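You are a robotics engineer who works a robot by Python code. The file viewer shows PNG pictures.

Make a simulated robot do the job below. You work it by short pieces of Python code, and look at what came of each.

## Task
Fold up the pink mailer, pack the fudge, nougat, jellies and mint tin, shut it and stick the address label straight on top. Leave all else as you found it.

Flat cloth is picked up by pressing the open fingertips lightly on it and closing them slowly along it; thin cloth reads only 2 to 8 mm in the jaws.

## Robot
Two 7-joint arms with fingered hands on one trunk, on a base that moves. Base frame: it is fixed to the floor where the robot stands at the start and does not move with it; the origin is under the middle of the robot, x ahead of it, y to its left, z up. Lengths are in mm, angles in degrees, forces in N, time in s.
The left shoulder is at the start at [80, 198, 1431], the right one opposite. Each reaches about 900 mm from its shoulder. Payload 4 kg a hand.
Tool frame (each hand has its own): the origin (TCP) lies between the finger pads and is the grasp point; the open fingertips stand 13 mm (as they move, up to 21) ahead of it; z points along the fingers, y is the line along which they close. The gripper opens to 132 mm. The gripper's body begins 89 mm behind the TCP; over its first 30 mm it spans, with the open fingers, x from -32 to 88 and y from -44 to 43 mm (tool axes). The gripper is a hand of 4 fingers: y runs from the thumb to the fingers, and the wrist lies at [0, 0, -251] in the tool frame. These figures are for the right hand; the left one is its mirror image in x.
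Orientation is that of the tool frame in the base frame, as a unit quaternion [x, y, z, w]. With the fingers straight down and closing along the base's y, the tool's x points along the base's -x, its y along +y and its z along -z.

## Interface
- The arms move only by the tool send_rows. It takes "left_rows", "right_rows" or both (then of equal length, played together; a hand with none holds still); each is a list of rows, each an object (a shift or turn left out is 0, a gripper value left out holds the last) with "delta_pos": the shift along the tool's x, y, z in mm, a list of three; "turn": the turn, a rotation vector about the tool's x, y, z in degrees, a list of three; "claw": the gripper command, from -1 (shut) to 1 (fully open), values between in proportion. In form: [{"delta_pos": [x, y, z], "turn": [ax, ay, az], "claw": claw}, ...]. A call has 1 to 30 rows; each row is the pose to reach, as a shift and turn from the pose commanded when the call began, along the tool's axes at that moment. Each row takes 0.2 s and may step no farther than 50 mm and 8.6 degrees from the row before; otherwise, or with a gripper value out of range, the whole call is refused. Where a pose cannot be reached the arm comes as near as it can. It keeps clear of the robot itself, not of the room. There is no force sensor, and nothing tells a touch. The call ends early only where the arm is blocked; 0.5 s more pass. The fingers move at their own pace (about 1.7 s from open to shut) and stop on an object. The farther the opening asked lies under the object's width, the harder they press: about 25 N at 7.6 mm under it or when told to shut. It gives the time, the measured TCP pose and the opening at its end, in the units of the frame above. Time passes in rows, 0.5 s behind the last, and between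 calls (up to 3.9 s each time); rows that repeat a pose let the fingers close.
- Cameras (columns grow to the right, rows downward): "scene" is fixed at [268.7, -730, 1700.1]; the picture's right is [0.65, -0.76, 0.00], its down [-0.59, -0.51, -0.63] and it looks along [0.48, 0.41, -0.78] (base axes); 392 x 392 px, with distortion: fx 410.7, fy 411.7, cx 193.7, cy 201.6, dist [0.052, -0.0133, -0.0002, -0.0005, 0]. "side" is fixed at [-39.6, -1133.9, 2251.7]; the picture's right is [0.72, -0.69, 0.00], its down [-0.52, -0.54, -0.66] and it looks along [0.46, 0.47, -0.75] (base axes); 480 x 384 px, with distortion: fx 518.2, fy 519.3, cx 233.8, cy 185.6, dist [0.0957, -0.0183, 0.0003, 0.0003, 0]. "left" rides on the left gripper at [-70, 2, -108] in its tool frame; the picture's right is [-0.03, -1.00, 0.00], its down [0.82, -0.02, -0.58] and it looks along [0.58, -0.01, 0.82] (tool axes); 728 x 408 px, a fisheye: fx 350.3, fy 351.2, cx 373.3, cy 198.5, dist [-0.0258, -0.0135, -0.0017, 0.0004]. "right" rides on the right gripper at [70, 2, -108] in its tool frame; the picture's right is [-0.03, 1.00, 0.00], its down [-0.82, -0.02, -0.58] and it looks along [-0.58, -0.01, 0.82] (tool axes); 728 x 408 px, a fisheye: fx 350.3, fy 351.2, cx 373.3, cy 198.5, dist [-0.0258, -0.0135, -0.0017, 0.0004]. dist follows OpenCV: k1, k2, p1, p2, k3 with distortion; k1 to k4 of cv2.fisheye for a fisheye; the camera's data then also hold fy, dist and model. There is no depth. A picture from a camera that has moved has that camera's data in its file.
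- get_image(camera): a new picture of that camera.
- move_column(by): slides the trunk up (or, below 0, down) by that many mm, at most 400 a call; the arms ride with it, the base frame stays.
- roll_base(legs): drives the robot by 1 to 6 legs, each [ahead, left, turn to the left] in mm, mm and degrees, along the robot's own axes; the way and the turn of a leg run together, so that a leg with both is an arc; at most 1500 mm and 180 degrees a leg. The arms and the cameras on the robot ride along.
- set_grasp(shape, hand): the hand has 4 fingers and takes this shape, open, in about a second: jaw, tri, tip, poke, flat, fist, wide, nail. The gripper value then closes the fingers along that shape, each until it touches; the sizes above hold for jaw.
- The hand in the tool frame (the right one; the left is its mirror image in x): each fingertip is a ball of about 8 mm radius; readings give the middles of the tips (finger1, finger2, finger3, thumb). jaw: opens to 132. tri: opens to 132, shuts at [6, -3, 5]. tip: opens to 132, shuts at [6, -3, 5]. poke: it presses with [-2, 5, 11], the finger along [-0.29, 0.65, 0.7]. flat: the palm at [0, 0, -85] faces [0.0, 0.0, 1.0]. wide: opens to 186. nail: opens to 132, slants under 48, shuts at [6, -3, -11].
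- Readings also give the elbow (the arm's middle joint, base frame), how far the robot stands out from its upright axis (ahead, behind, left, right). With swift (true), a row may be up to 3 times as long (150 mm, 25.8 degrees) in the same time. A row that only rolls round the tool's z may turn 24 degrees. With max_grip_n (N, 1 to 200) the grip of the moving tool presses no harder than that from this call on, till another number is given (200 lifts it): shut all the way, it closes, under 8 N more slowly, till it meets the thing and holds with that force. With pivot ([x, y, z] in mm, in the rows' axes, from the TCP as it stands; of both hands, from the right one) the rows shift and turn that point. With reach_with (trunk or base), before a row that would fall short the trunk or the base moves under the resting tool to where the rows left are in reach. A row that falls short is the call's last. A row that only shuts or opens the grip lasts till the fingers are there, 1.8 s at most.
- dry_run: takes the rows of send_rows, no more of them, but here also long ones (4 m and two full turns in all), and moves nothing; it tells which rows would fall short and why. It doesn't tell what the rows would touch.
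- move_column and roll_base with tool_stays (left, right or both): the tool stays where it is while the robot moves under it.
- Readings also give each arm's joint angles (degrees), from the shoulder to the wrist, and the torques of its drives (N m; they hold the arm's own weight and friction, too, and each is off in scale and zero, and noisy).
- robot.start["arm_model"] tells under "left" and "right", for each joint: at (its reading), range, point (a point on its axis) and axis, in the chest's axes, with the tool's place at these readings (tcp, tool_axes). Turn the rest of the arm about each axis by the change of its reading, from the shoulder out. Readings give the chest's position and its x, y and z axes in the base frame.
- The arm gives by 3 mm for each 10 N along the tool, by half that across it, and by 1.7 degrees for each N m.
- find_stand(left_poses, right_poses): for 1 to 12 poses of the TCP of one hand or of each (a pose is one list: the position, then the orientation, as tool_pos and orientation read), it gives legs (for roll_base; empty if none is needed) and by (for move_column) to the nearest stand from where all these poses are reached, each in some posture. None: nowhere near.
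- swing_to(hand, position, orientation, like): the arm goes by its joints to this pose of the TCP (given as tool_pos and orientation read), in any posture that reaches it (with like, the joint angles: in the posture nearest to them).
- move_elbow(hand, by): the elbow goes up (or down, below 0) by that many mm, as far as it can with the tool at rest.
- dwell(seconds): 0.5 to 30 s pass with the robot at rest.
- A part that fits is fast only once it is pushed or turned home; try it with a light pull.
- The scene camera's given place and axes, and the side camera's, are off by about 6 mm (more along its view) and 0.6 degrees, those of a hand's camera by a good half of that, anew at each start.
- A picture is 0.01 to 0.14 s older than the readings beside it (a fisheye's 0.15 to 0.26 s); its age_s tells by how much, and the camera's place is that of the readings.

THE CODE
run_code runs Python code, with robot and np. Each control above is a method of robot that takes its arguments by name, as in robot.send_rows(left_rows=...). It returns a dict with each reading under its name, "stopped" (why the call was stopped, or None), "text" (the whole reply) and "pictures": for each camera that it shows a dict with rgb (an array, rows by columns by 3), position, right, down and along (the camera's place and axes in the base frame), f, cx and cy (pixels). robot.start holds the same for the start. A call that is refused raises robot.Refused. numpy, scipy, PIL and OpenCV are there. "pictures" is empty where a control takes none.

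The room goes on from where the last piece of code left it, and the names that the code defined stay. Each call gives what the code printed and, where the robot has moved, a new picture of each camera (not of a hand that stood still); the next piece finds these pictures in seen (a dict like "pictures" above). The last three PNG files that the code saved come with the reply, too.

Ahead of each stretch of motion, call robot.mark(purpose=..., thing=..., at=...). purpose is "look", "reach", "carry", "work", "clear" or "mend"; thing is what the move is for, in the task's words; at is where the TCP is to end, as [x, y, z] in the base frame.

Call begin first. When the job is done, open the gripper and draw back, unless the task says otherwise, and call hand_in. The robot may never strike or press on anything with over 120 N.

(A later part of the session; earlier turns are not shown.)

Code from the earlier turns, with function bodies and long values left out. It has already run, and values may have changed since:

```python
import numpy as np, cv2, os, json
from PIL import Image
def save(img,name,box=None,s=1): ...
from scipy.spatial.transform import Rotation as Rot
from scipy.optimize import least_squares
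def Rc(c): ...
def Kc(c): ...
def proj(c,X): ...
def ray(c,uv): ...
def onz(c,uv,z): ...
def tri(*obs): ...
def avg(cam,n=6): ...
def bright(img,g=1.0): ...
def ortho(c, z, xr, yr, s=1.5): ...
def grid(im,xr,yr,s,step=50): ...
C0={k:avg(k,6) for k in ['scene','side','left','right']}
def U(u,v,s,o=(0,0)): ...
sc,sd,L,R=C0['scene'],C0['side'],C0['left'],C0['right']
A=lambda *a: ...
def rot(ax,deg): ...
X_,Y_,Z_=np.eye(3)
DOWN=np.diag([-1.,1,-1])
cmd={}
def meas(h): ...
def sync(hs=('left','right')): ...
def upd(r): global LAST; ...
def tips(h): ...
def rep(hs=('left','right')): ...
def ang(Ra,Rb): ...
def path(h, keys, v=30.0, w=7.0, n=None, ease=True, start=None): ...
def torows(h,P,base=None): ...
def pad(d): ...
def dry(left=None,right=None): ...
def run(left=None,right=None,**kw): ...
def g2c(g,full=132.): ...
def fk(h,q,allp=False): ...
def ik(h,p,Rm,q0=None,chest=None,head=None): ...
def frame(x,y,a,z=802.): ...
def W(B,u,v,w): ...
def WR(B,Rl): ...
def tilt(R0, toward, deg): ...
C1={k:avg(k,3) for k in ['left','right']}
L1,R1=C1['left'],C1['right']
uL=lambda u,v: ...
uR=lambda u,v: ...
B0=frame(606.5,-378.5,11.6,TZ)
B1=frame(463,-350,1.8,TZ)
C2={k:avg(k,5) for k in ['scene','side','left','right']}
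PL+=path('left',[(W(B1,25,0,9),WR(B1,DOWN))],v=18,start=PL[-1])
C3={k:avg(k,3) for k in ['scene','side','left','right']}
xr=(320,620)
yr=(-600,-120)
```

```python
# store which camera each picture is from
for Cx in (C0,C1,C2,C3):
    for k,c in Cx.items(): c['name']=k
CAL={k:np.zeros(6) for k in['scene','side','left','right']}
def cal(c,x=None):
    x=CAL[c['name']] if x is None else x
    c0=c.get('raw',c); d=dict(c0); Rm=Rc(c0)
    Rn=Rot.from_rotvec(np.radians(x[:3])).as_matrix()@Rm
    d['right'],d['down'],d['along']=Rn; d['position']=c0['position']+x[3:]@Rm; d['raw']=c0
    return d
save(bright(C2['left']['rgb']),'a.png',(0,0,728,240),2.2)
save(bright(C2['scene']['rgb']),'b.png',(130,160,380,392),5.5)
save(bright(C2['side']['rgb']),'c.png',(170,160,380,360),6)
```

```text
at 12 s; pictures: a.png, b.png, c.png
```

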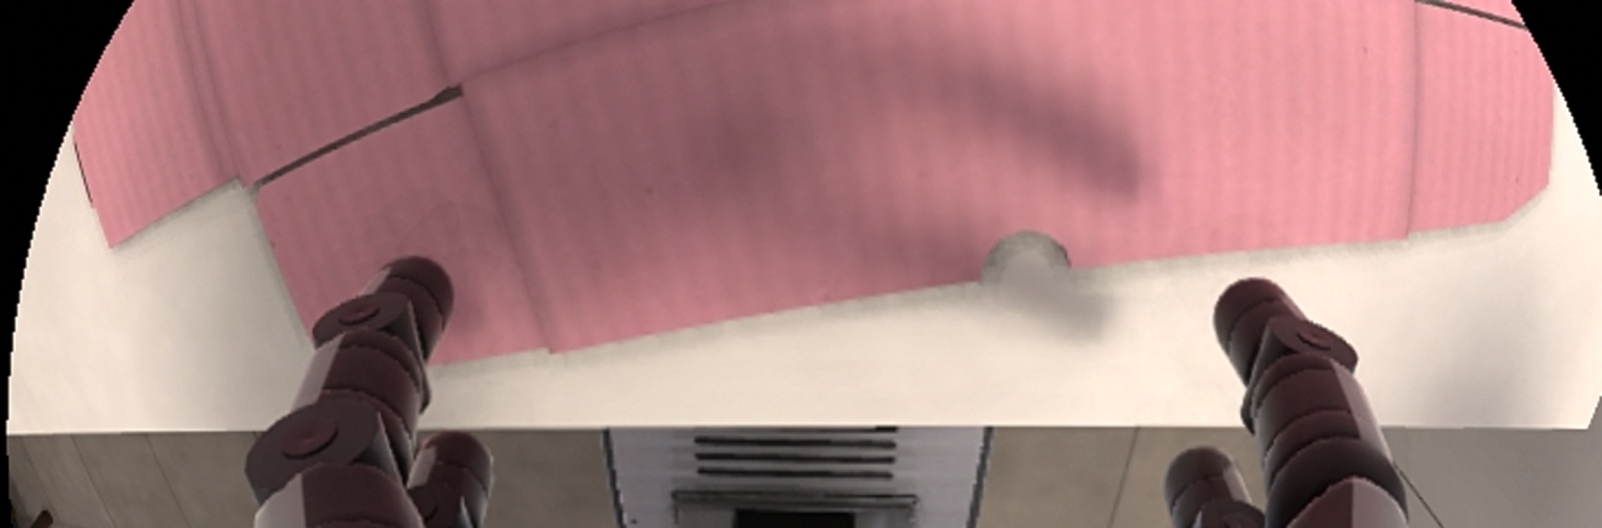

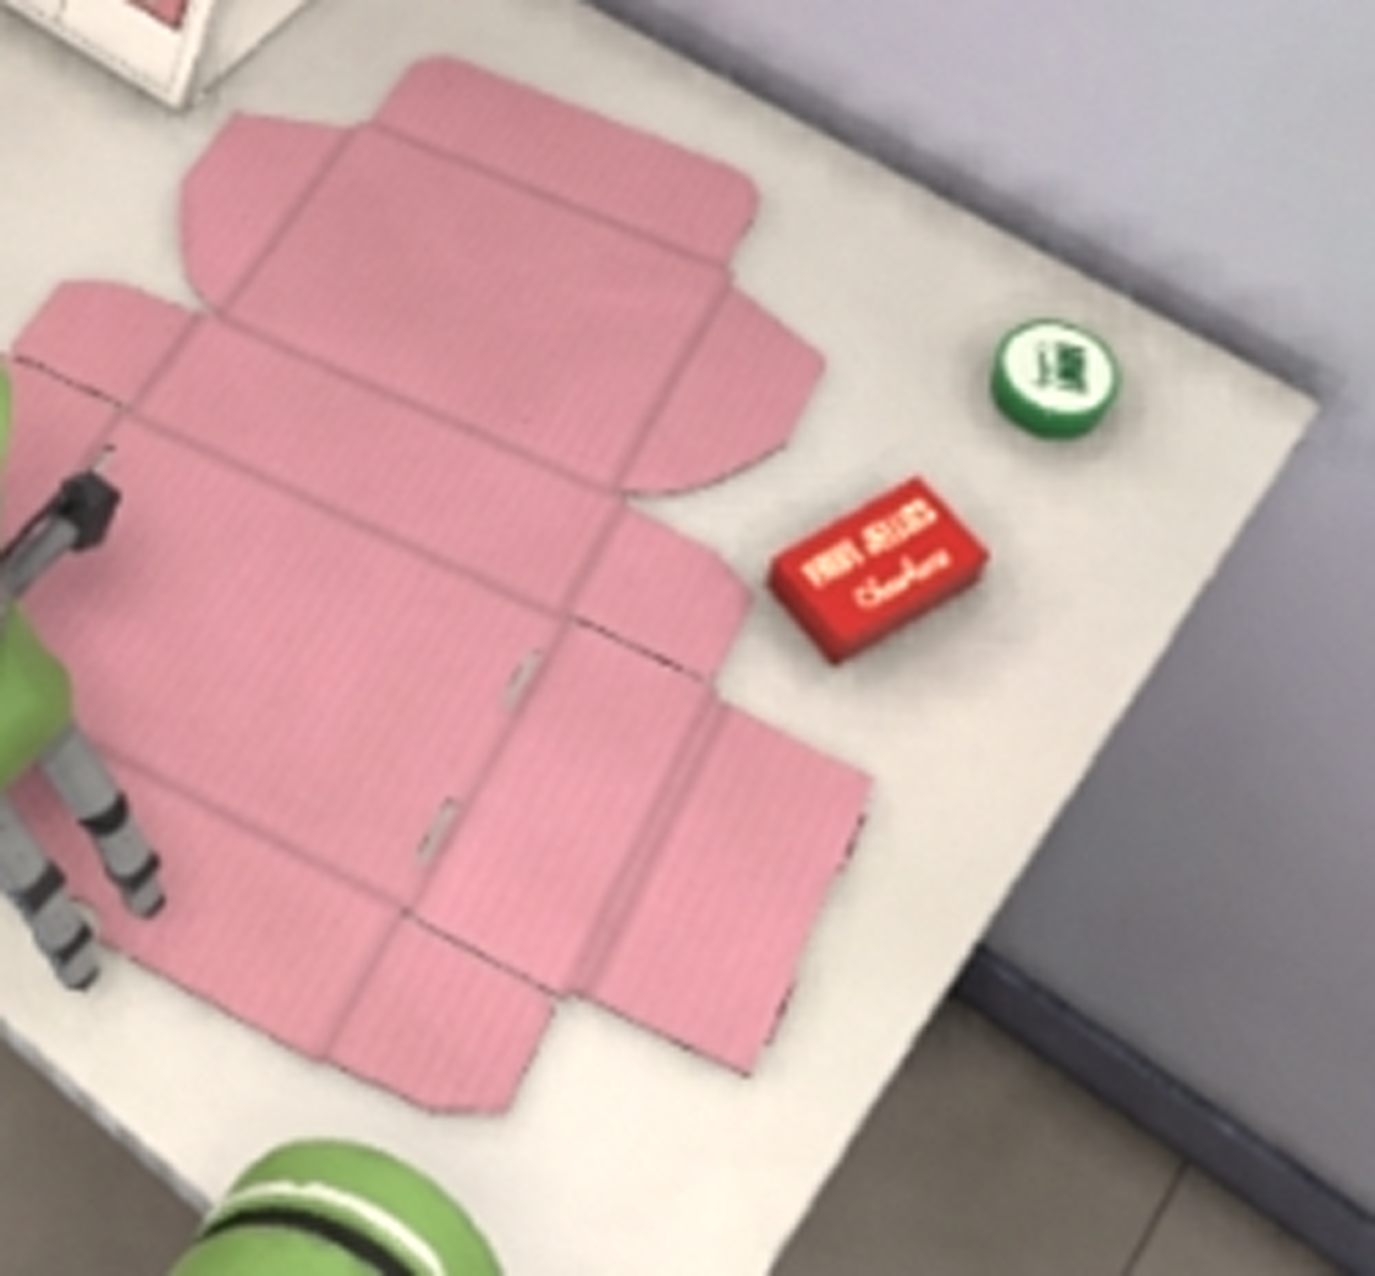

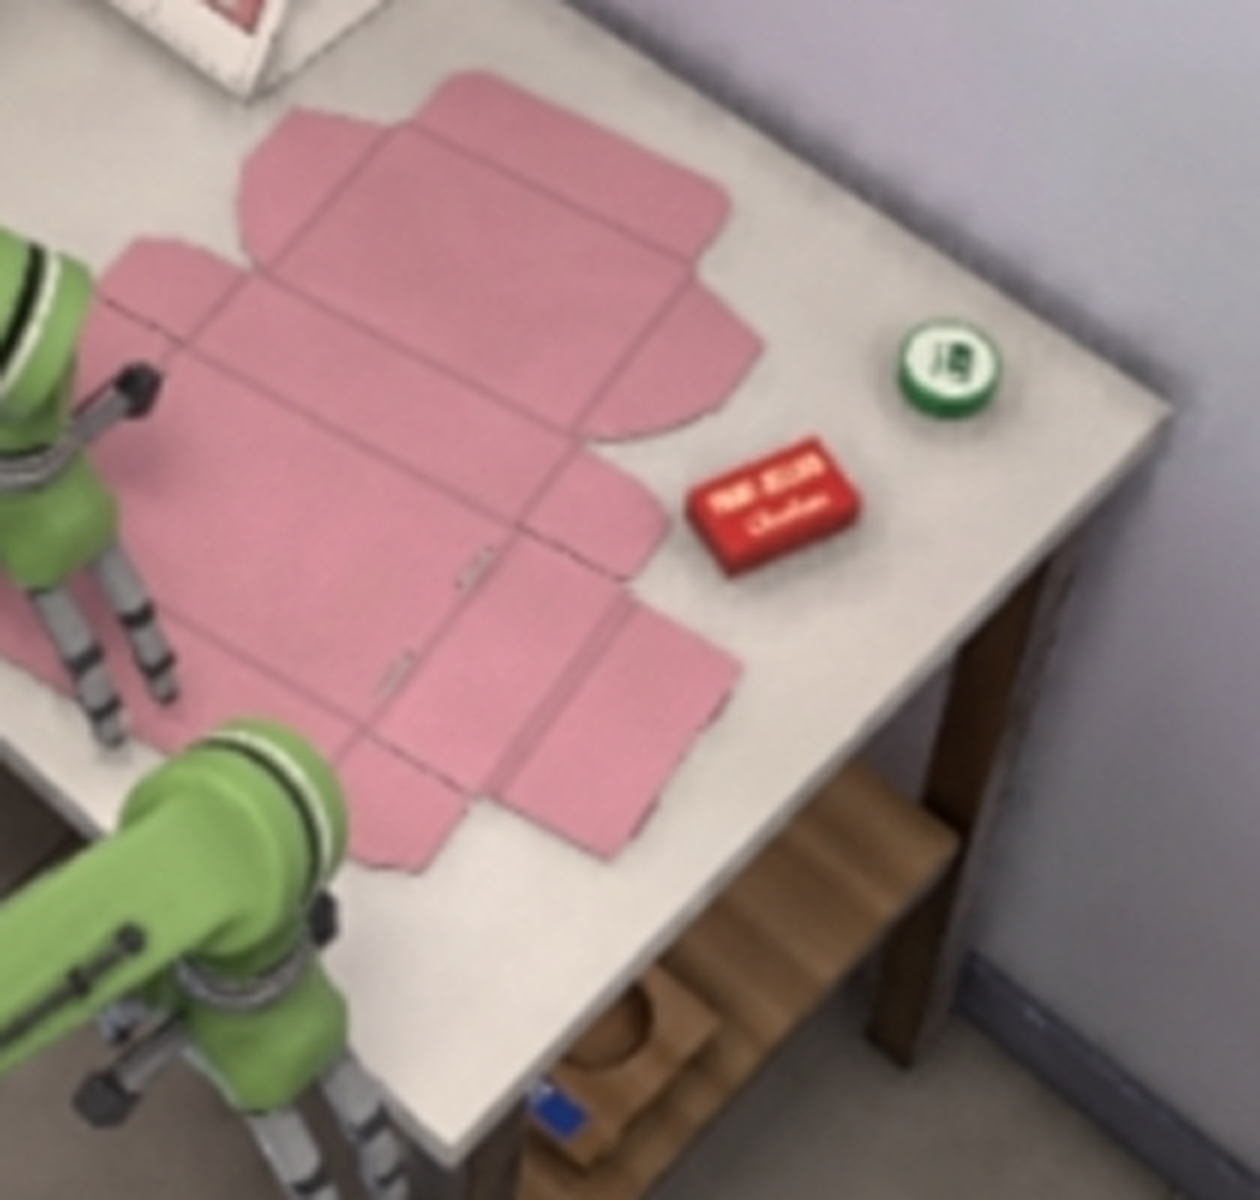

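```python
L2=C2['left']; sc2=C2['scene']; sd2=C2['side']
u2=lambda u,v:U(u,v,2.2); us=lambda u,v:U(u,v,5.5,(130,160)); ud=lambda u,v:U(u,v,6,(170,160))
s0=lambda u,v:U(u,v,3); d0=lambda u,v:U(u,v,3.5,(40,40))
# (model point as function of the dimension set) -> observations
DIM0=dict(a=77,b=117,H=69,bf=115.3,ear=68,ech=12,so=70,st=8,si=68,ai=69,lid=146,bl=107,fw=62,fu1=126,fu2=66)
def MP(name,D,s):
    a,b,H=D['a'],D['b'],D['H']
    return {'slitF':(-a-1,s*b),'slitB':(a+1,s*b),'fw':(-a-H,s*D['bf']),'ear2':(-a-H+D['ech'],s*(D['bf']+D['ear'])),
     'innF':(-D['ai'],s*(b+D['so']+D['st']+D['si'])),'innB':(D['ai'],s*(b+D['so']+D['st']+D['si'])),
     'lidC':(a+H+D['lid'],s*D['bl']),'lidH':(a+H,s*D['bl']),'flap1':(a+H+D['fu1'],s*(D['bl']+D['fw'])),'flap2':(a+H+D['fu2'],s*(D['bl']+D['fw']))}[name]
OBS=[('slitF',1,[(R,U(783,438,2)),(L,U(1284,116,2)),(L1,uL(599,35)),(R1,uR(1210,299)),(L2,u2(461,90)),(sc,s0(355,842)),(sd,d0(470,727))]),
('slitF',-1,[(R1,uR(677,429)),(L2,u2(1416,1)),(sc2,us(406,911)),(sd2,ud(365,734))]),
('slitB',1,[(R,U(828,615,2)),(sc2,us(126,407)),(sd2,ud(184,347))]),
('slitB',-1,[(R,U(518,650,2)),(R1,uR(676,683)),(sc2,us(573,617)),(sd2,ud(518,525))]),
('fw',1,[(R,U(748,325,2)),(L,U(1276,238,2)),(L1,uL(645,206)),(R1,uR(1243,145)),(L2,u2(550,353)),(sc,s0(308,917)),(sd,d0(424,779))]),
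('fw',-1,[(L1,uL(1232,129)),(R1,uR(680,261)),(L2,u2(1408,238)),(sc2,us(325,1060))]),
('ear2',1,[(R,U(906,326,2)),(L,U(1177,213,2)),(L1,uL(467,208)),(R1,uR(1348,158)),(sc,s0(248,860))]),
('ear2',-1,[(L1,uL(1367,91)),(R1,uR(458,350)),(L2,u2(1549,184)),(sc2,us(506,1111)),(sd2,ud(420,874))]),
('innF',1,[(L,U(1029,99,2)),(L1,uL(288,138)),(R1,uR(1410,243)),(L2,u2(111,248)),(sc,s0(220,762)),(sd,d0(358,657))]),
('innF',-1,[(R1,uR(257,518)),(sc2,us(749,1074)),(sd2,ud(609,859))]),
('innB',1,[(R1,uR(1330,467)),(sc,s0(319,647)),(sd,d0(442,563))]),
('innB',-1,[(R1,uR(335,728)),(sc2,us(874,778)),(sd2,ud(743,666))]),
('lidC',1,[(sc2,us(365,122)),(sd2,ud(405,121))]),('lidC',-1,[(sc2,us(732,270)),(sd2,ud(697,267))]),
('lidH',1,[(sc2,us(218,315)),(sd2,ud(264,270))]),('lidH',-1,[(sc2,us(613,493)),(sd2,ud(572,436))]),
('flap1',1,[(sc2,us(237,112)),(sd2,ud(295,106))]),('flap1',-1,[(sc2,us(826,360)),(sd2,ud(765,346))]),
('flap2',1,[(sc2,us(182,191)),(sd2,ud(242,169))]),('flap2',-1,[(sc2,us(785,447)),(sd2,ud(718,408))])]
FREE=[[(R,U(144,342,2)),(L1,uL(1461,304)),(R1,uR(62,88)),(L2,u2(1589,429)),(sd2,ud(450,1147)),(C2['right'],(282,222))],
      [(sd,(52.5,318.5)),(L,U(630,273,2))],[(sd,(87.5,361)),(L,U(824,274,2))],[(sc2,us(1320,404)),(sd2,ud(1172,407))]]
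dk=list(DIM0); names=list(CAL)
def unpack(x):
    c={n:x[6*i:6*i+6] for i,n in enumerate(names)}; D=dict(zip(dk,x[24:24+len(dk)])); r=x[24+len(dk):]
    return c,D,r[:4],r[4:].reshape(-1,3)
def res(x):
    c,D,b,F=unpack(x); Bf=frame(*b); o=[]
    for n,s,obs in OBS:
        Xw=W(Bf,*MP(n,D,s),0)
        for cam,uv in obs: o+=list((proj(cal(cam,c[cam['name']]),Xw)-uv)/(0.7 if cam['model']=='fisheye' else 0.4))
    for f,obs in zip(F,FREE):
        for cam,uv in obs: o+=list((proj(cal(cam,c[cam['name']]),f)-uv)/1.0)
    for n in names:
        k=1 if n in('scene','side') else 0.6
        o+=list(c[n][:3]/(0.4*k))+list(c[n][3:]/(A(4,4,7)*k))
    o+=[(b[3]-801.8)/1.0,(F[0,2]-b[3]+2.5)/1,(F[3,2]-b[3]+2.5)/1]
    return np.array(o)
x0=np.r_[np.zeros(24),list(DIM0.values()),606,-378,11.6,802.5,np.concatenate([tri(*o)[0] for o in FREE])]
s=least_squares(res,x0,loss='soft_l1'); c,D,b,F=unpack(s.x)
print(np.sqrt(np.mean(s.fun**2)),{k:v.round(2).tolist() for k,v in c.items()}); print({k:round(v,1) for k,v in D.items()},b,F)
CAL.update(c)
pL=A(462.9,-361.5,857.3)
for nm,o in[('stalk head',[(cal(sc2),us(90,512)),(cal(sd2),ud(138,388))])]:
    Xp,e=tri(*o); print(nm,DOWN.T@(Xp-pL),e)
save(bright(C2['scene']['rgb'],.8),'a.png',(60,200,200,350),7)
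save(bright(C2['side']['rgb'],.8),'b.png',(130,190,250,380),7)
```

```text
0.9734567683696856 {'scene': [0.2, -0.05, -0.27, -0.95, 0.49, -7.24], 'side': [0.08, -0.31, -0.34, 0.1, -1.22, -3.54], 'left': [-0.91, 0.01, -0.15, -0.98, -0.12, 4.71], 'right': [-0.09, 0.24, -0.02, -0.93, 3.22, -3.82]}
{'a': np.float64(77.2), 'b': np.float64(116.5), 'H': np.float64(69.6), 'bf': np.float64(115.2), 'ear': np.float64(72.3), 'ech': np.float64(17.5), 'so': np.float64(62.7), 'st': np.float64(28.5), 'si': np.float64(57.2), 'ai': np.float64(70.5), 'lid': np.float64(150.2), 'bl': np.float64(106.9), 'fw': np.float64(61.4), 'fu1': np.float64(121.1), 'fu2': np.float64(63.1)} [ 611.1 -378.1   11.8  801.5] [[ 431.7 -698.7  797.9]
 [ 143.7  129.8  236.3]
 [ 146.1 -126.3  235.8]
 [1041.1 -680.3  799. ]]
stalk head [ -73.7   -8.2 -135.4] [0.6, 0.4]
at 12 s; pictures: a.png, b.png
```

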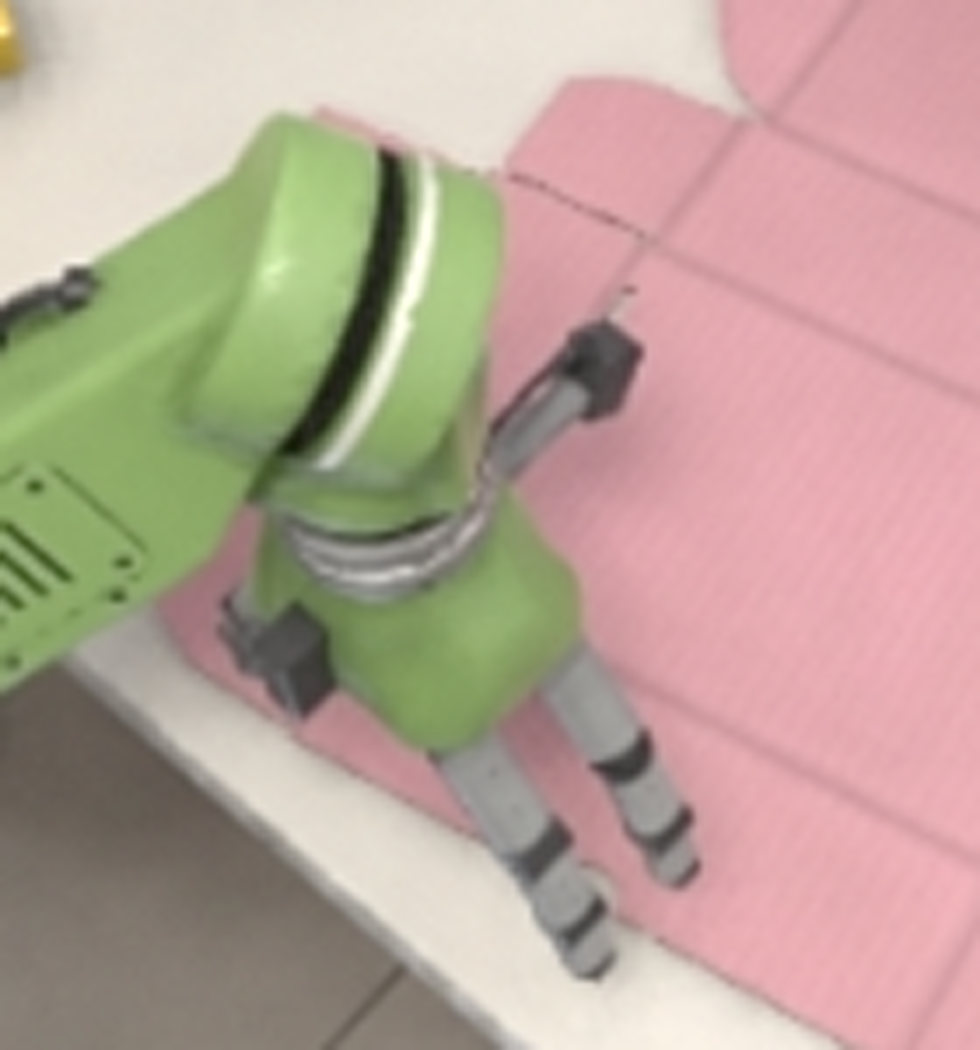

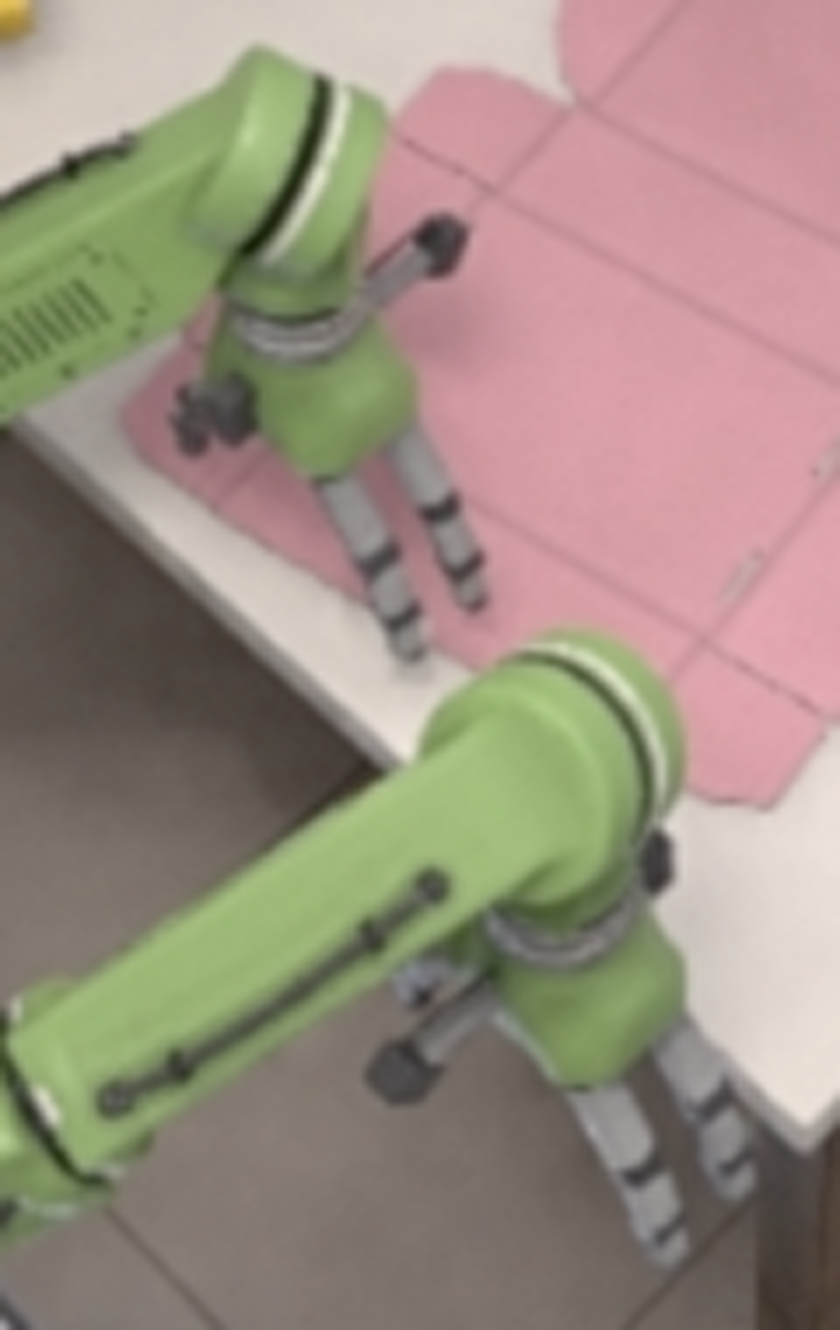

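```python
Xp,e=tri((cal(sc2),U(295,660,7,(60,200))),(cal(sd2),U(232,410,7,(130,190)))); print('block',DOWN.T@(Xp-pL),e)
def circ(im,c,Xc,r,s,o,col):
    d=Xc-c['position']; D_=np.linalg.norm(d); d/=D_; e1=np.cross(d,[0.3,0.2,1]); e1/=np.linalg.norm(e1); e2=np.cross(d,e1)
    t=np.linspace(0,2*np.pi,40)[:,None]; uv=proj(c,Xc+r*(np.cos(t)*e1+np.sin(t)*e2))
    uv=(uv-o+.5)*s-.5
    if np.abs(uv).max()<5000: cv2.polylines(im,[np.round(uv*16).astype(np.int32)],True,col,1,cv2.LINE_AA,4)
def crop(c,box,s,g=0.7):
    img=bright(c['rgb'],g)[box[1]:box[3],box[0]:box[2]]
    return np.ascontiguousarray(cv2.resize(img,None,fx=s,fy=s,interpolation=cv2.INTER_CUBIC))
TIPS=np.array([[18,74,5],[-18,74,5],[-18,-74,5],[18,-74,5.]])
rows=[]
for c,p,Rq in[(L,A(458.6,-19.5,972),[0,1,0,-.001]),(R,A(355.5,-291.1,972),[0,1,0,-.001])]:
    ims=[]
    for box in[(150,100,240,240),(510,100,600,240)]:
        im=crop(c,box,5,0.5)
        for t in TIPS:
            Xc=p+Rot.from_quat(Rq).as_matrix()@t
            circ(im,c,Xc,8,5,A(*box[:2]),(255,255,0)); circ(im,cal(c),Xc,8,5,A(*box[:2]),(0,255,255))
        ims.append(im)
    rows.append(np.hstack(ims))
Image.fromarray(np.hstack(rows)).save('a.png')
ims=[]
for c,box in[(C2['scene'],(130,300,175,350)),(C2['side'],(175,255,220,305)),(C2['side'],(205,330,250,380))]:
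    im=crop(c,box,12)
    for p in(pL,A(360.9,-634.4,857.2)):
        for t in TIPS:
            Xc=p+rot(Z_,-0.3)@DOWN@t; circ(im,c,Xc,8,12,A(*box[:2]),(255,255,0)); circ(im,cal(c),Xc,8,12,A(*box[:2]),(0,255,255))
    ims.append(im)
Image.fromarray(np.hstack(ims)).save('b.png')
```

```text
block [  37.5    4.  -109.4] [0.0, 0.0]
at 12 s; pictures: a.png, b.png
```

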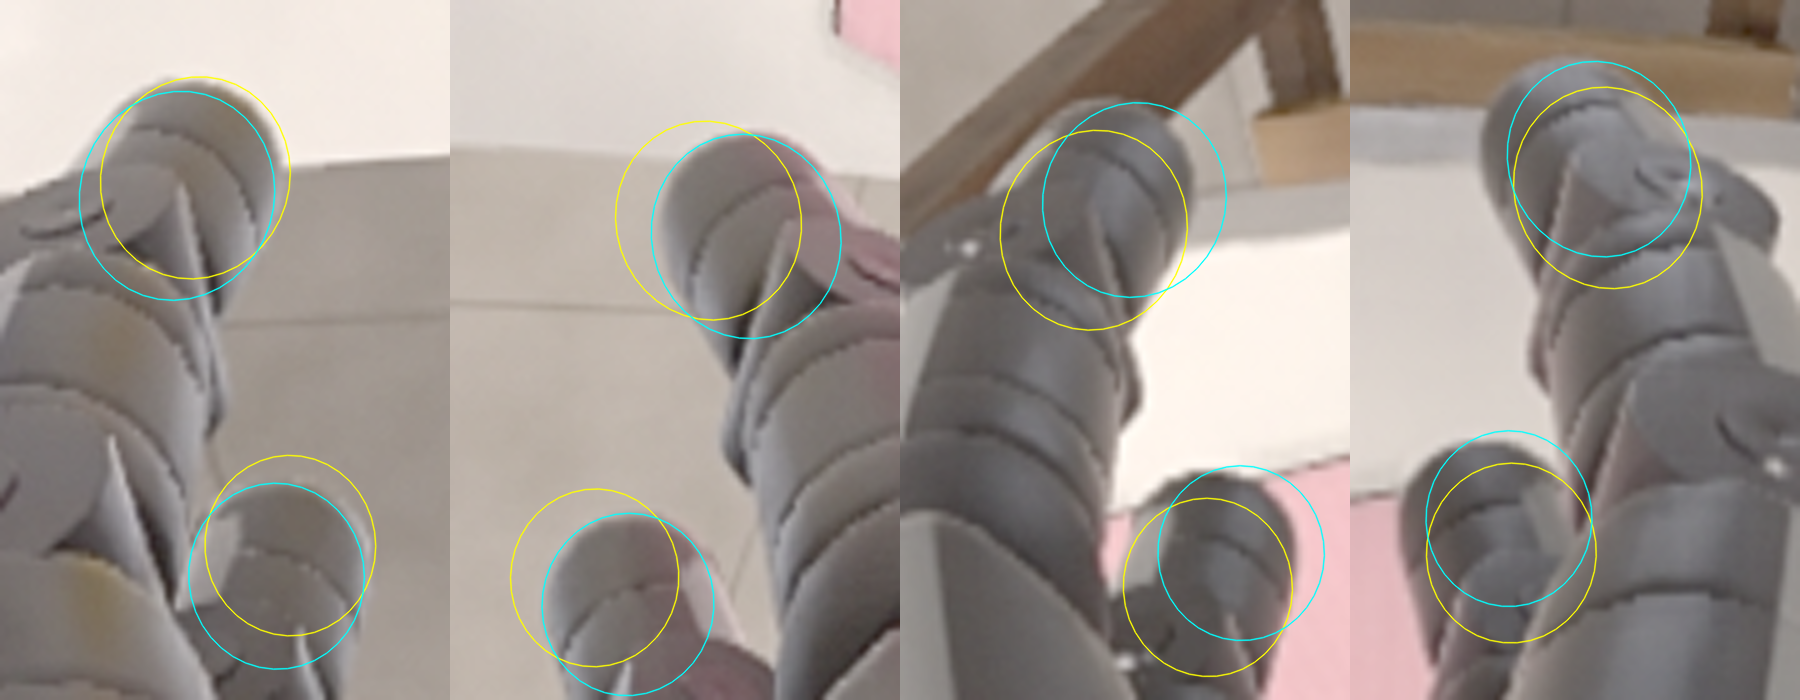

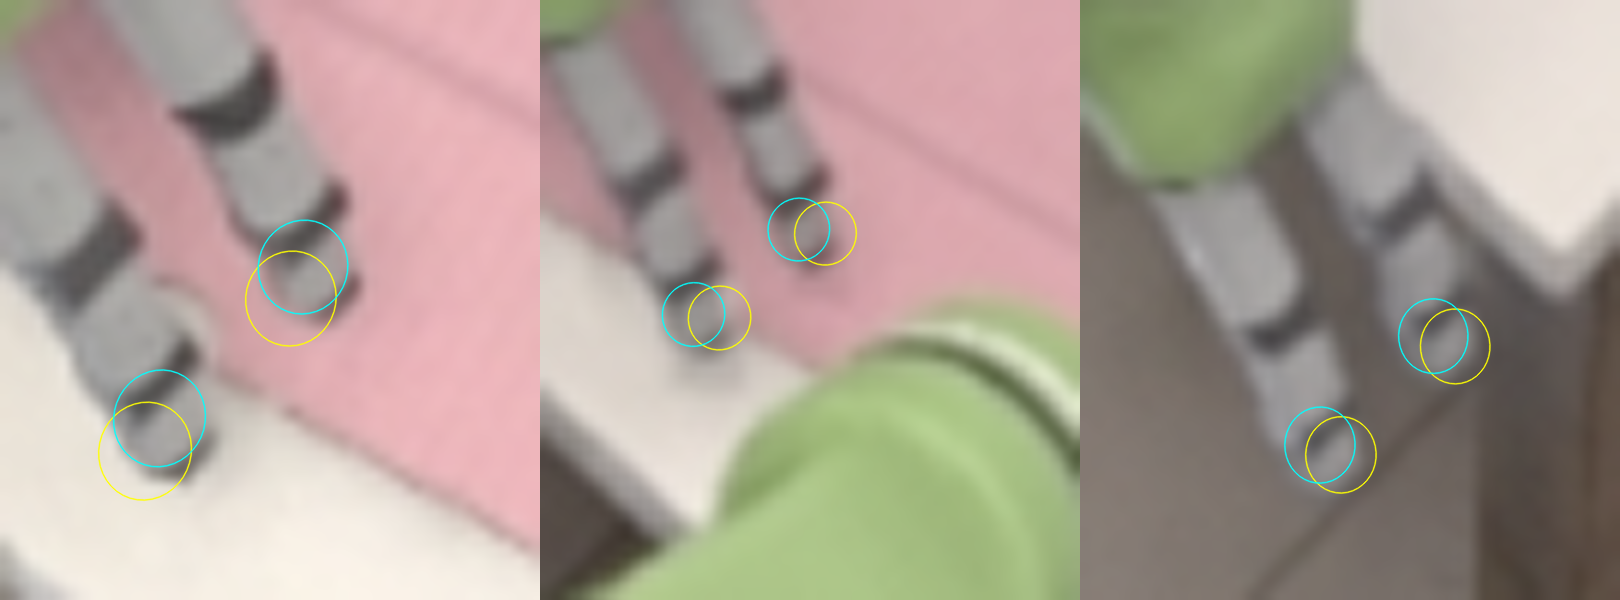

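```python
def tipw(p,q,t): return A(*p)+Rot.from_quat(q).as_matrix()@A(*t)
pl0=((458.6,-19.5,972),[0,1,0,-.001]); pr0=((355.5,-291.1,972),[0,1,0,-.001])
KN=[(L,U(186,182,5,(150,100)),tipw(*pl0,(-18,74,5)),.5),(L,U(278,574,5,(150,100)),tipw(*pl0,(18,74,5)),.5),
(L,U(305,233,5,(510,100)),tipw(*pl0,(-18,-74,5)),.5),(L,U(185,605,5,(510,100)),tipw(*pl0,(18,-74,5)),.5),
(R,U(200,198,5,(150,100)),tipw(*pr0,(18,-74,5)),.5),(R,U(312,561,5,(150,100)),tipw(*pr0,(-18,-74,5)),.5),
(R,U(226,158,5,(510,100)),tipw(*pr0,(18,74,5)),.5),(R,U(134,530,5,(510,100)),tipw(*pr0,(-18,74,5)),.5)]
Rd=rot(Z_,-0.3)@DOWN; pR=A(360.9,-634.4,857.2)
KN+=[(sc2,U(315,280,12,(130,300)),pL+Rd@A(-18,-74,5),.3),(sc2,U(168,433,12,(130,300)),pL+Rd@A(18,-74,5),.3),
(sd2,U(268,240,12,(175,255)),pL+Rd@A(-18,-74,5),.3),(sd2,U(162,328,12,(175,255)),pL+Rd@A(18,-74,5),.3),
(sd2,U(362,348,12,(205,330)),pR+Rd@A(-18,-74,5),.3),(sd2,U(250,455,12,(205,330)),pR+Rd@A(18,-74,5),.3)]
def res2(x):
    c,D,b,F=unpack(x); o=list(res(x))
    for cam,uv,Xw,sg in KN: o+=list((proj(cal(cam,c[cam['name']]),Xw)-uv)/sg)
    o+=[D['so']-70,D['st']-8]
    return np.array(o)
s=least_squares(res2,s.x,loss='soft_l1'); c,D,b,F=unpack(s.x)
print(np.sqrt(np.mean(s.fun**2)),{k:v.round(2).tolist() for k,v in c.items()}); print({k:round(float(v),1) for k,v in D.items()},b,F)
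CAL.update(c); Bi=frame(*b)
def orthoB(c,B,ur,vr,s,w=0):
    us_=np.arange(ur[1],ur[0],-1/s); vs=np.arange(vr[1],vr[0],-1/s); V,Uu=np.meshgrid(vs,us_)
    Xw=B[0]+np.stack([Uu,V,np.full_like(V,w)],-1)@B[1].T; uv=proj(cal(c),Xw).astype(np.float32)
    return cv2.remap(bright(c['rgb']),uv[...,0],uv[...,1],cv2.INTER_CUBIC)
ur=(-170,380);vr=(-290,290)
Image.fromarray(grid(orthoB(sc,Bi,ur,vr,2.4),ur,vr,2.4,20)).save('a.png')
ur=(-170,120);vr=(60,290)
Image.fromarray(np.hstack([grid(orthoB(cc,Bi,ur,vr,3.5),ur,vr,3.5,20) for cc in(R,L)])).save('b.png')
```

```text
1.1001109069489385 {'scene': [0.25, -0.04, -0.28, -2.55, -1.82, -5.55], 'side': [0.15, -0.29, -0.41, -1.22, -4.87, -1.55], 'left': [-0.98, 0.21, -0.0, -1.26, 0.31, 4.83], 'right': [0.03, 0.27, -0.01, 1.93, 2.52, -3.1]}
{'a': 77.3, 'b': 116.4, 'H': 69.5, 'bf': 115.1, 'ear': 72.2, 'ech': 17.5, 'so': 70.0, 'st': 8.0, 'si': 70.1, 'ai': 70.6, 'lid': 150.0, 'bl': 106.8, 'fw': 61.3, 'fu1': 120.9, 'fu2': 63.0} [ 611.1 -375.8   11.9  801.8] [[ 432.  -695.8  797.6]
 [ 143.8  133.9  235.8]
 [ 146.3 -122.4  234.6]
 [1040.6 -677.7  799.3]]
at 12 s; pictures: a.png, b.png
```

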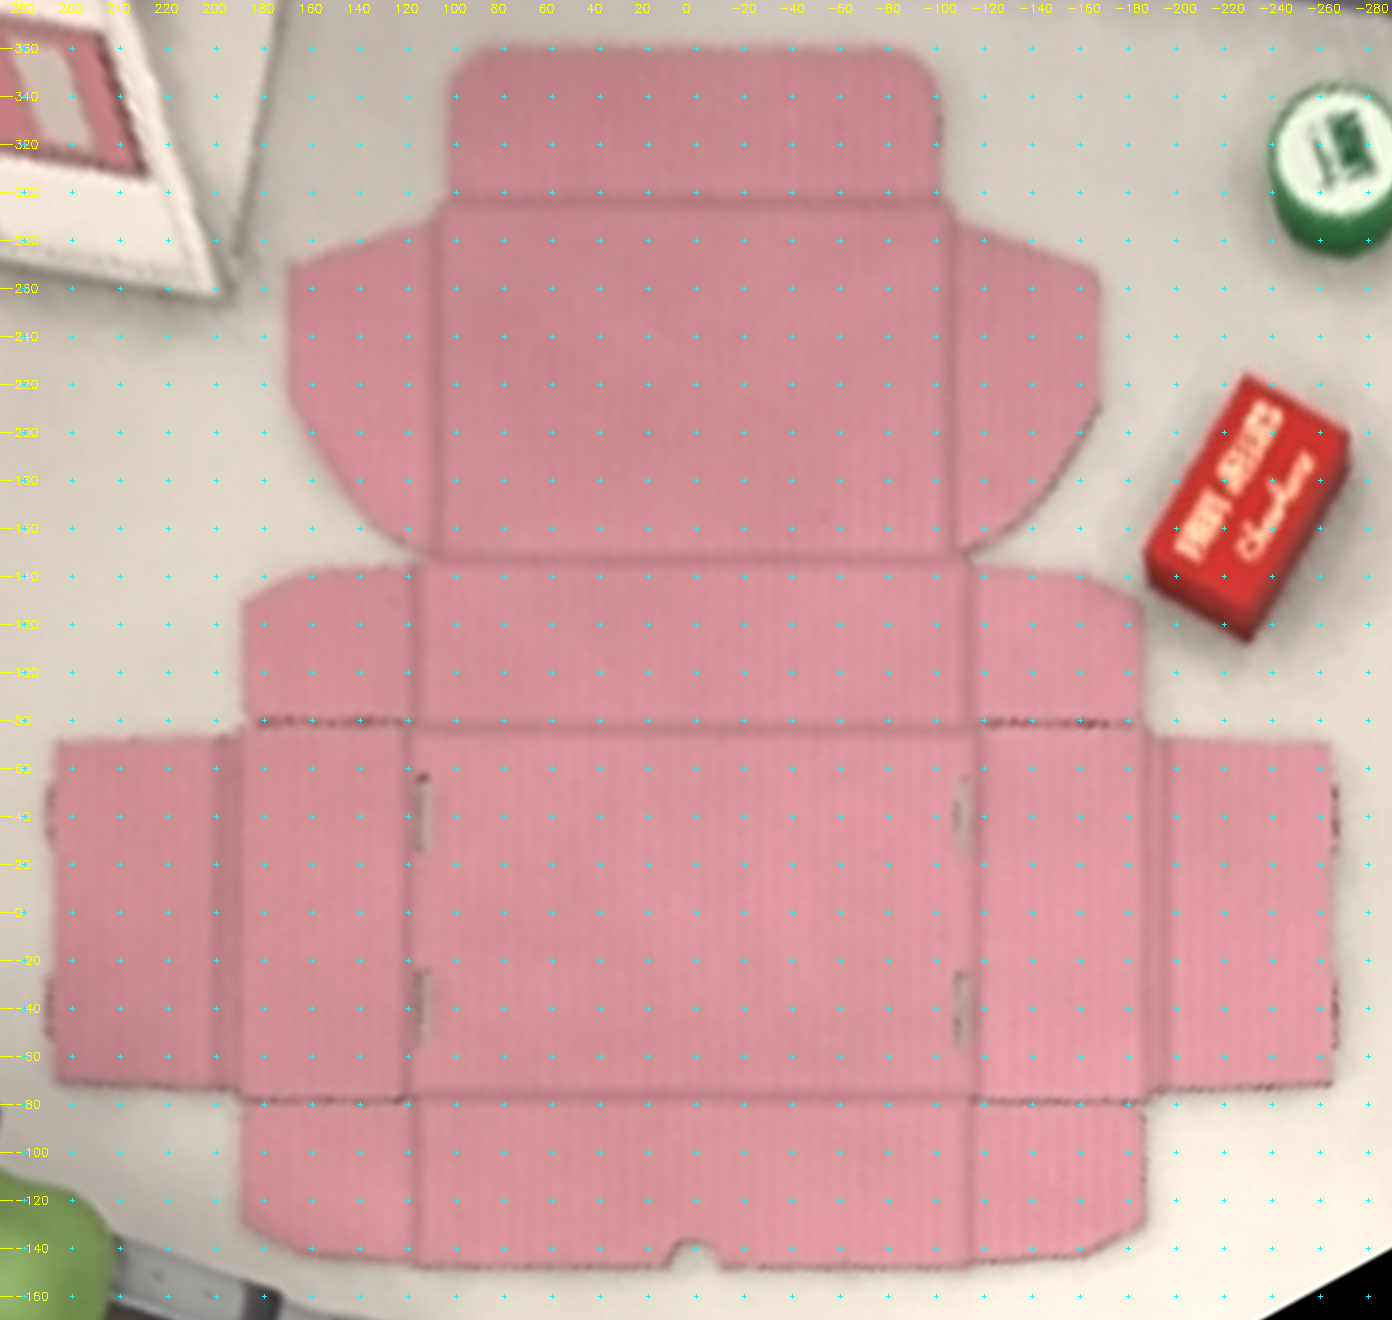

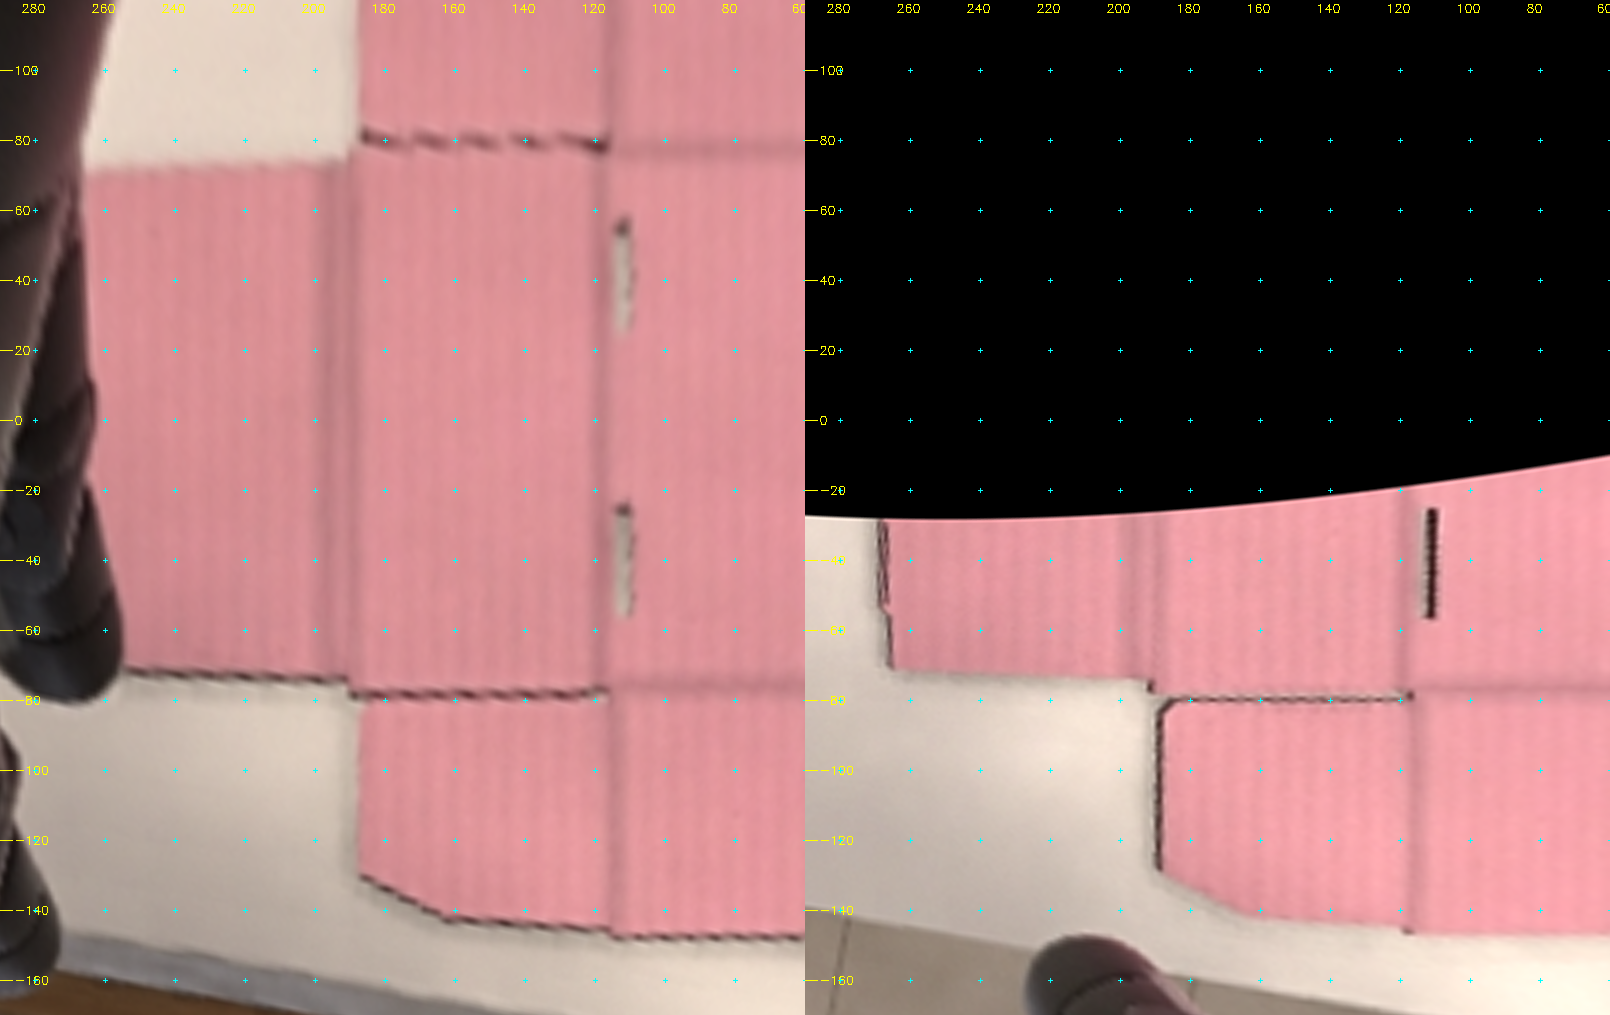

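```python
TZ=801.8; a_,b_=76.5,118.
ANG=dict(F=0,Bk=0,FL=0,FR=0,BL=0,BR=0,SL=0,SR=0,TL=0,TR=0,IL=0,IR=0,Lid=0,DL=0,DR=0,Tk=0)
def panels(B,an):
    # each panel: origin, e_along hinge, e_out, normal (inner face), outline in (along,out)
    out={}
    def child(o,ea,eo,n,deg):
        c,s=np.cos(np.radians(deg)),np.sin(np.radians(deg)); return o,ea,c*eo+s*n,c*n-s*eo
    o=B[0]; eu,ev,ew=B[1].T
    out['base']=(o,ev,eu,ew,[(-b_,-a_),(b_,-a_),(b_,a_),(-b_,a_)])
    for s in(1,-1):
        for t in(1,-1): out['slot%d%d'%(s,t)]=(o,ev,eu,ew,[(s*109,t*25),(s*114,t*25),(s*114,t*57),(s*109,t*57)])
    earo=[(3,0),(68.5,0),(65,47),(53,72),(6,72),(3,69)]
    for nm,sg,H in(('F',-1,70.5),('Bk',1,71.5)):
        f=child(o+sg*a_*eu,ev,sg*eu,ew,an[nm])
        out[nm]=f+([(-115,0),(115,0),(115,H)]+([(10,H),(7,H-7),(0,H-10),(-7,H-7),(-10,H)] if sg<0 else [])+[(-115,H)],)
        for s,k in((1,'L'),(-1,'R')):
            out[nm[0]+k]=child(f[0]+s*115*ev,f[2],s*ev,f[3],an[nm[0]+k])+(earo,)
    f=out['Bk']; l=child(f[0]+71.5*f[2],ev,f[2],f[3],an['Lid']); out['Lid']=l+([(-107.5,0),(107.5,0),(107.5,148),(-107.5,148)],)
    out['Tk']=child(l[0]+148*l[2],ev,l[2],l[3],an['Tk'])+([(-102.5,0),(102.5,0),(102.5,48),(97.5,60),(85.5,65),(-85.5,65),(-97.5,60),(-102.5,48)],)
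    for s,k in((1,'L'),(-1,'R')):
        out['D'+k]=child(l[0]+s*107.5*ev,l[2],s*ev,l[3],an['D'+k])+([(2,0),(11,21),(32,42),(65,61.5),(121,61.5),(140,0)],)
        f=child(o+s*b_*ev,eu,s*ev,ew,an['S'+k]); out['S'+k]=f+([(-77.5,0),(77.5,0),(77.5,71),(-77.5,71)],)
        t=child(f[0]+71*f[2],eu,f[2],f[3],an['T'+k]); out['T'+k]=t+([(-73.5,0),(73.5,0),(73.5,7),(-73.5,7)],)
        out['I'+k]=child(t[0]+7*t[2],eu,t[2],t[3],an['I'+k])+([(-73.3,0),(73.3,0),(71,69),(54,69),(52,72),(28,72),(26,69),(-26,69),(-28,72),(-52,72),(-54,69),(-71,69)],)
    return out
def PP(pn,al,ou,n=0): return pn[0]+al*pn[1]+ou*pn[2]+n*pn[3]
def over(c,B,an,box=None,s=2,only=None,g=0.7,extra=None):
    box=box or (0,0,c['rgb'].shape[1],c['rgb'].shape[0]); im=crop(c,box,s,g); cc=cal(c); o=A(*box[:2])
    for k,pn in panels(B,an).items():
        if only and k not in only: continue
        Q=[PP(pn,*q) for q in pn[4]]; Q.append(Q[0])
        for p,q in zip(Q,Q[1:]):
            uv=(proj(cc,np.linspace(p,q,12))-o+.5)*s-.5
            if np.abs(uv).max()<8000: cv2.polylines(im,[np.round(uv*16).astype(np.int32)],False,(0,255,255) if k[0] in 'bsSTI' and k!='Tk' else (255,255,0),1,cv2.LINE_AA,4)
    for Xc in (extra if extra is not None else []): circ(im,cc,Xc,8,s,o,(0,255,0))
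    return im
def out(im,n): Image.fromarray(im).save(n)
def hs(*ims):
    h=max(i.shape[0] for i in ims); return np.hstack([np.pad(i,((0,h-i.shape[0]),(0,4),(0,0))) for i in ims])
def vs(*ims):
    w=max(i.shape[1] for i in ims); return np.vstack([np.pad(i,((0,4),(0,w-i.shape[1]),(0,0))) for i in ims])
def fit(B,an,obs,keys=(),pose=True):
    # obs: (cam, uv, panel, along, out)
    x0=np.r_[B[0][0],B[0][1],np.degrees(np.arctan2(B[1][1,0],B[1][0,0])),[an[k] for k in keys]]
    def mk(x):
        a2=dict(an); a2.update(zip(keys,x[3:])); return (frame(x[0],x[1],x[2],B[0][2]) if pose else B),a2
    def f(x):
        pn=panels(*mk(x)); return np.r_[np.concatenate([proj(cal(c),PP(pn[k],*q))-uv for c,uv,k,*q in obs]),(x-x0)*0.003]
    s=least_squares(f,x0,loss='soft_l1'); B2,a2=mk(s.x)
    print('fit',s.x[:3],{k:round(float(a2[k]),1) for k in keys},'res',np.linalg.norm(s.fun[:2*len(obs)].reshape(-1,2),axis=1)); return B2,a2
def snap(n=2,cams=('scene','side','left','right')):
    Cx={k:avg(k,n) for k in cams}
    for k,c in Cx.items(): c['name']=k
    return Cx
def fo(c,px,py,xr,yr,s,z=802.5): return proj(c,A(xr[1]-py/s,yr[1]-px/s,z))
l3,s3=C3['left'],C3['scene']
oL=lambda u,v:fo(l3,u,v,(320,620),(-600,-120),2.8); oS=lambda u,v:fo(s3,u,v,(300,900),(-720,-20),1.8)
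B,ANG=fit(frame(520,-361,7.5,TZ),ANG,[(l3,oL(338,155),'base',111.5,57),(l3,oL(350,245),'base',111.5,25),(l3,oL(990,156),'base',-111.5,25),(l3,oL(1011,297),'base',-111.5,-25),
 (l3,oL(709,709),'F',10,70.5),(l3,oL(771,697),'F',-10,70.5),(s3,oS(800,499),'base',-116.5,77.5),(s3,oS(840,776),'base',-116.5,-77.5),(s3,oS(418,838),'base',116.5,-77.5),(s3,oS(727,116),'Lid',-107.5,148)])
out(hs(over(C3['left'],B,ANG,s=1.5),over(C3['scene'],B,ANG,(30,160,300,392),2.6)),'a.png')
```

```text
fit [ 523.  -360.2    8. ] {} res [0.8 0.5 2.4 1.1 1.6 1.1 0.7 0.3 1.9 0.1]
at 12 s; pictures: a.png
```

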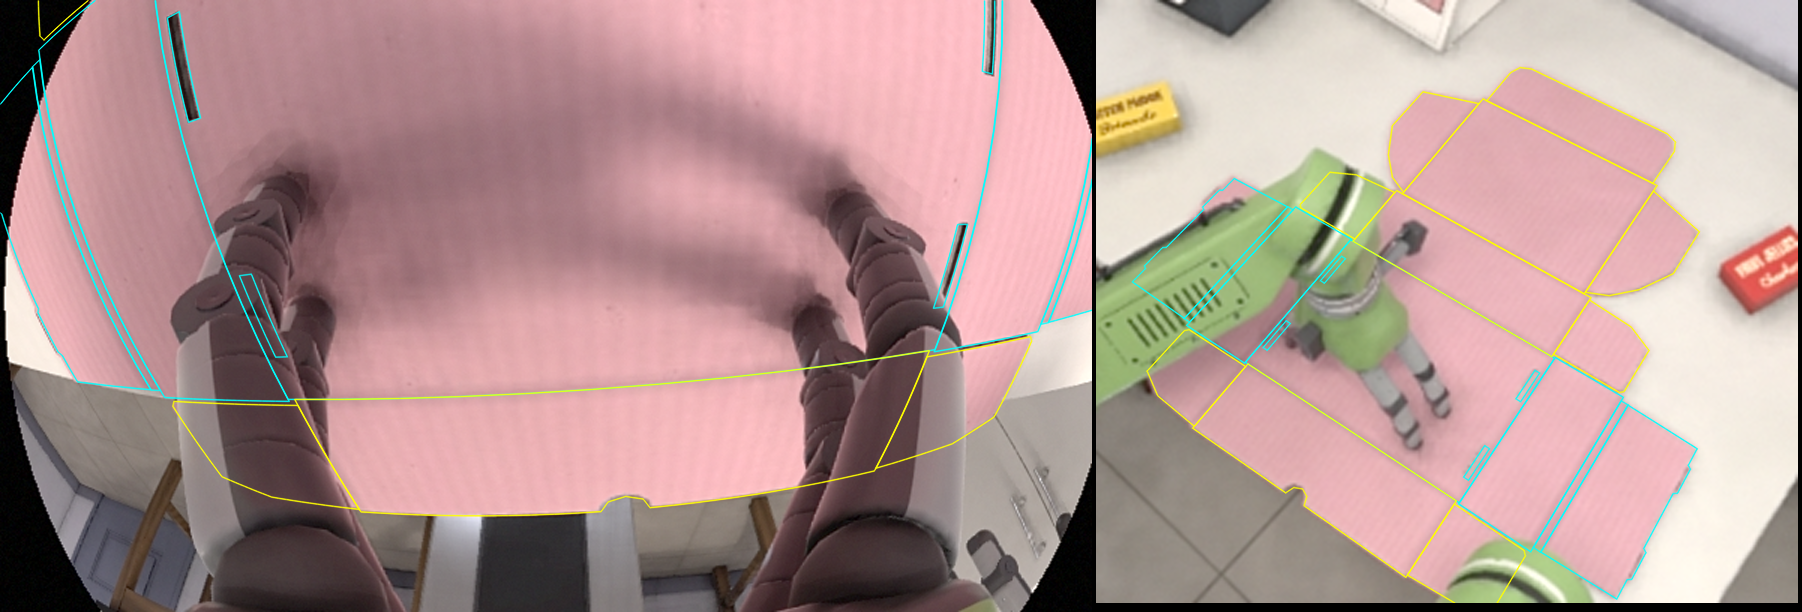

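```python
def at(tipW,Rm,tipT): return tipW-Rm@np.array(tipT,float)
Rh=WR(B,DOWN); Rp=WR(B,tilt(DOWN,X_,45))
p0=cmd['left'][0]
PL=path('left',[(p0+A(3,0,14),None),(W(B,25,0,22),Rh),(W(B,27,0,8),Rh)],v=14)
def farc(th,r=55,v=8): 
    t=np.radians(th); return W(B,-a_-r*np.cos(t)-11*np.sin(t),v,r*np.sin(t)-11*np.cos(t))
k0=at(W(B,-131,8,-42),Rp,(-18,0,5))
PR=path('right',[(A(330,-560,835),WR(B,tilt(DOWN,X_,18))),(A(335,-440,770),WR(B,tilt(DOWN,X_,38))),(k0,Rp)],v=35)
PR2=path('right',[(at(farc(t),Rp,(-18,0,5)),Rp) for t in range(0,116,5)],v=12,start=PR[-1])
print(k0); dry(left=PL,right=PR); dry(left=PL,right=PR+PR2)
# clearance of the right fingers from the blank on the way in
for p,Rm,c in PR:
    Q=np.array([p+Rm@A(x,y,z) for x in(-18,18) for y,z in((74,5),(72,-20),(62,-50),(-74,5),(-72,-20),(-62,-50))]); q=(Q-B[0])@B[1]
    d=np.sqrt(np.maximum(0,-147-q[:,0])**2+np.maximum(0,abs(q[:,1])-187)**2+q[:,2]**2); print(round(d.min()),end=' ')
```

```text
[ 376.1 -372.8  750.6]
dry 11 : right hand would fall short: row 4, 5, 6, 7, 8, 9, 10, 11 (row 4: the arm would meet the robot's body; short by 30.0 mm and 7.0 degrees; another posture of the arm reaches the last pose; with reach_with the robot looks for a place from which the rows are in reach)
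left fingertips at the last pose, as now bent (base frame): [[557.0, -279.0, 805.0], [521.0, -285.0, 805.0], [542.0, -431.0, 805.0], [577.0, -426.0, 805.0]]
right fingertips at the last pose, as now bent (base frame): [[355.0, -301.0, 734.0], [380.0, -297.0, 760.0], [401.0, -444.0, 760.0], [376.0, -447.0, 734.0]]
dry 26 : right hand would fall short: row 4, 5, 6, 7, 8, 9, 10, 11, 12, 13, 14, 15, 16, 17, 18, 19, 20, 21, 22, 23, 24, 25, 26 (row 4: the arm would meet the robot's body; short by 30.0 mm and 7.0 degrees; another posture of the arm reaches the last pose; with reach_with the robot looks for a place from which the rows are in reach)
left fingertips at the last pose, as now bent (base frame): [[557.0, -279.0, 805.0], [521.0, -285.0, 805.0], [542.0, -431.0, 805.0], [577.0, -426.0, 805.0]]
right fingertips at the last pose, as now bent (base frame): [[422.0, -291.0, 831.0], [447.0, -288.0, 856.0], [468.0, -434.0, 856.0], [443.0, -438.0, 831.0]]
57 61 65 62 51 43 41 41 32 24 23
at 12 s; pictures: scene, side
```

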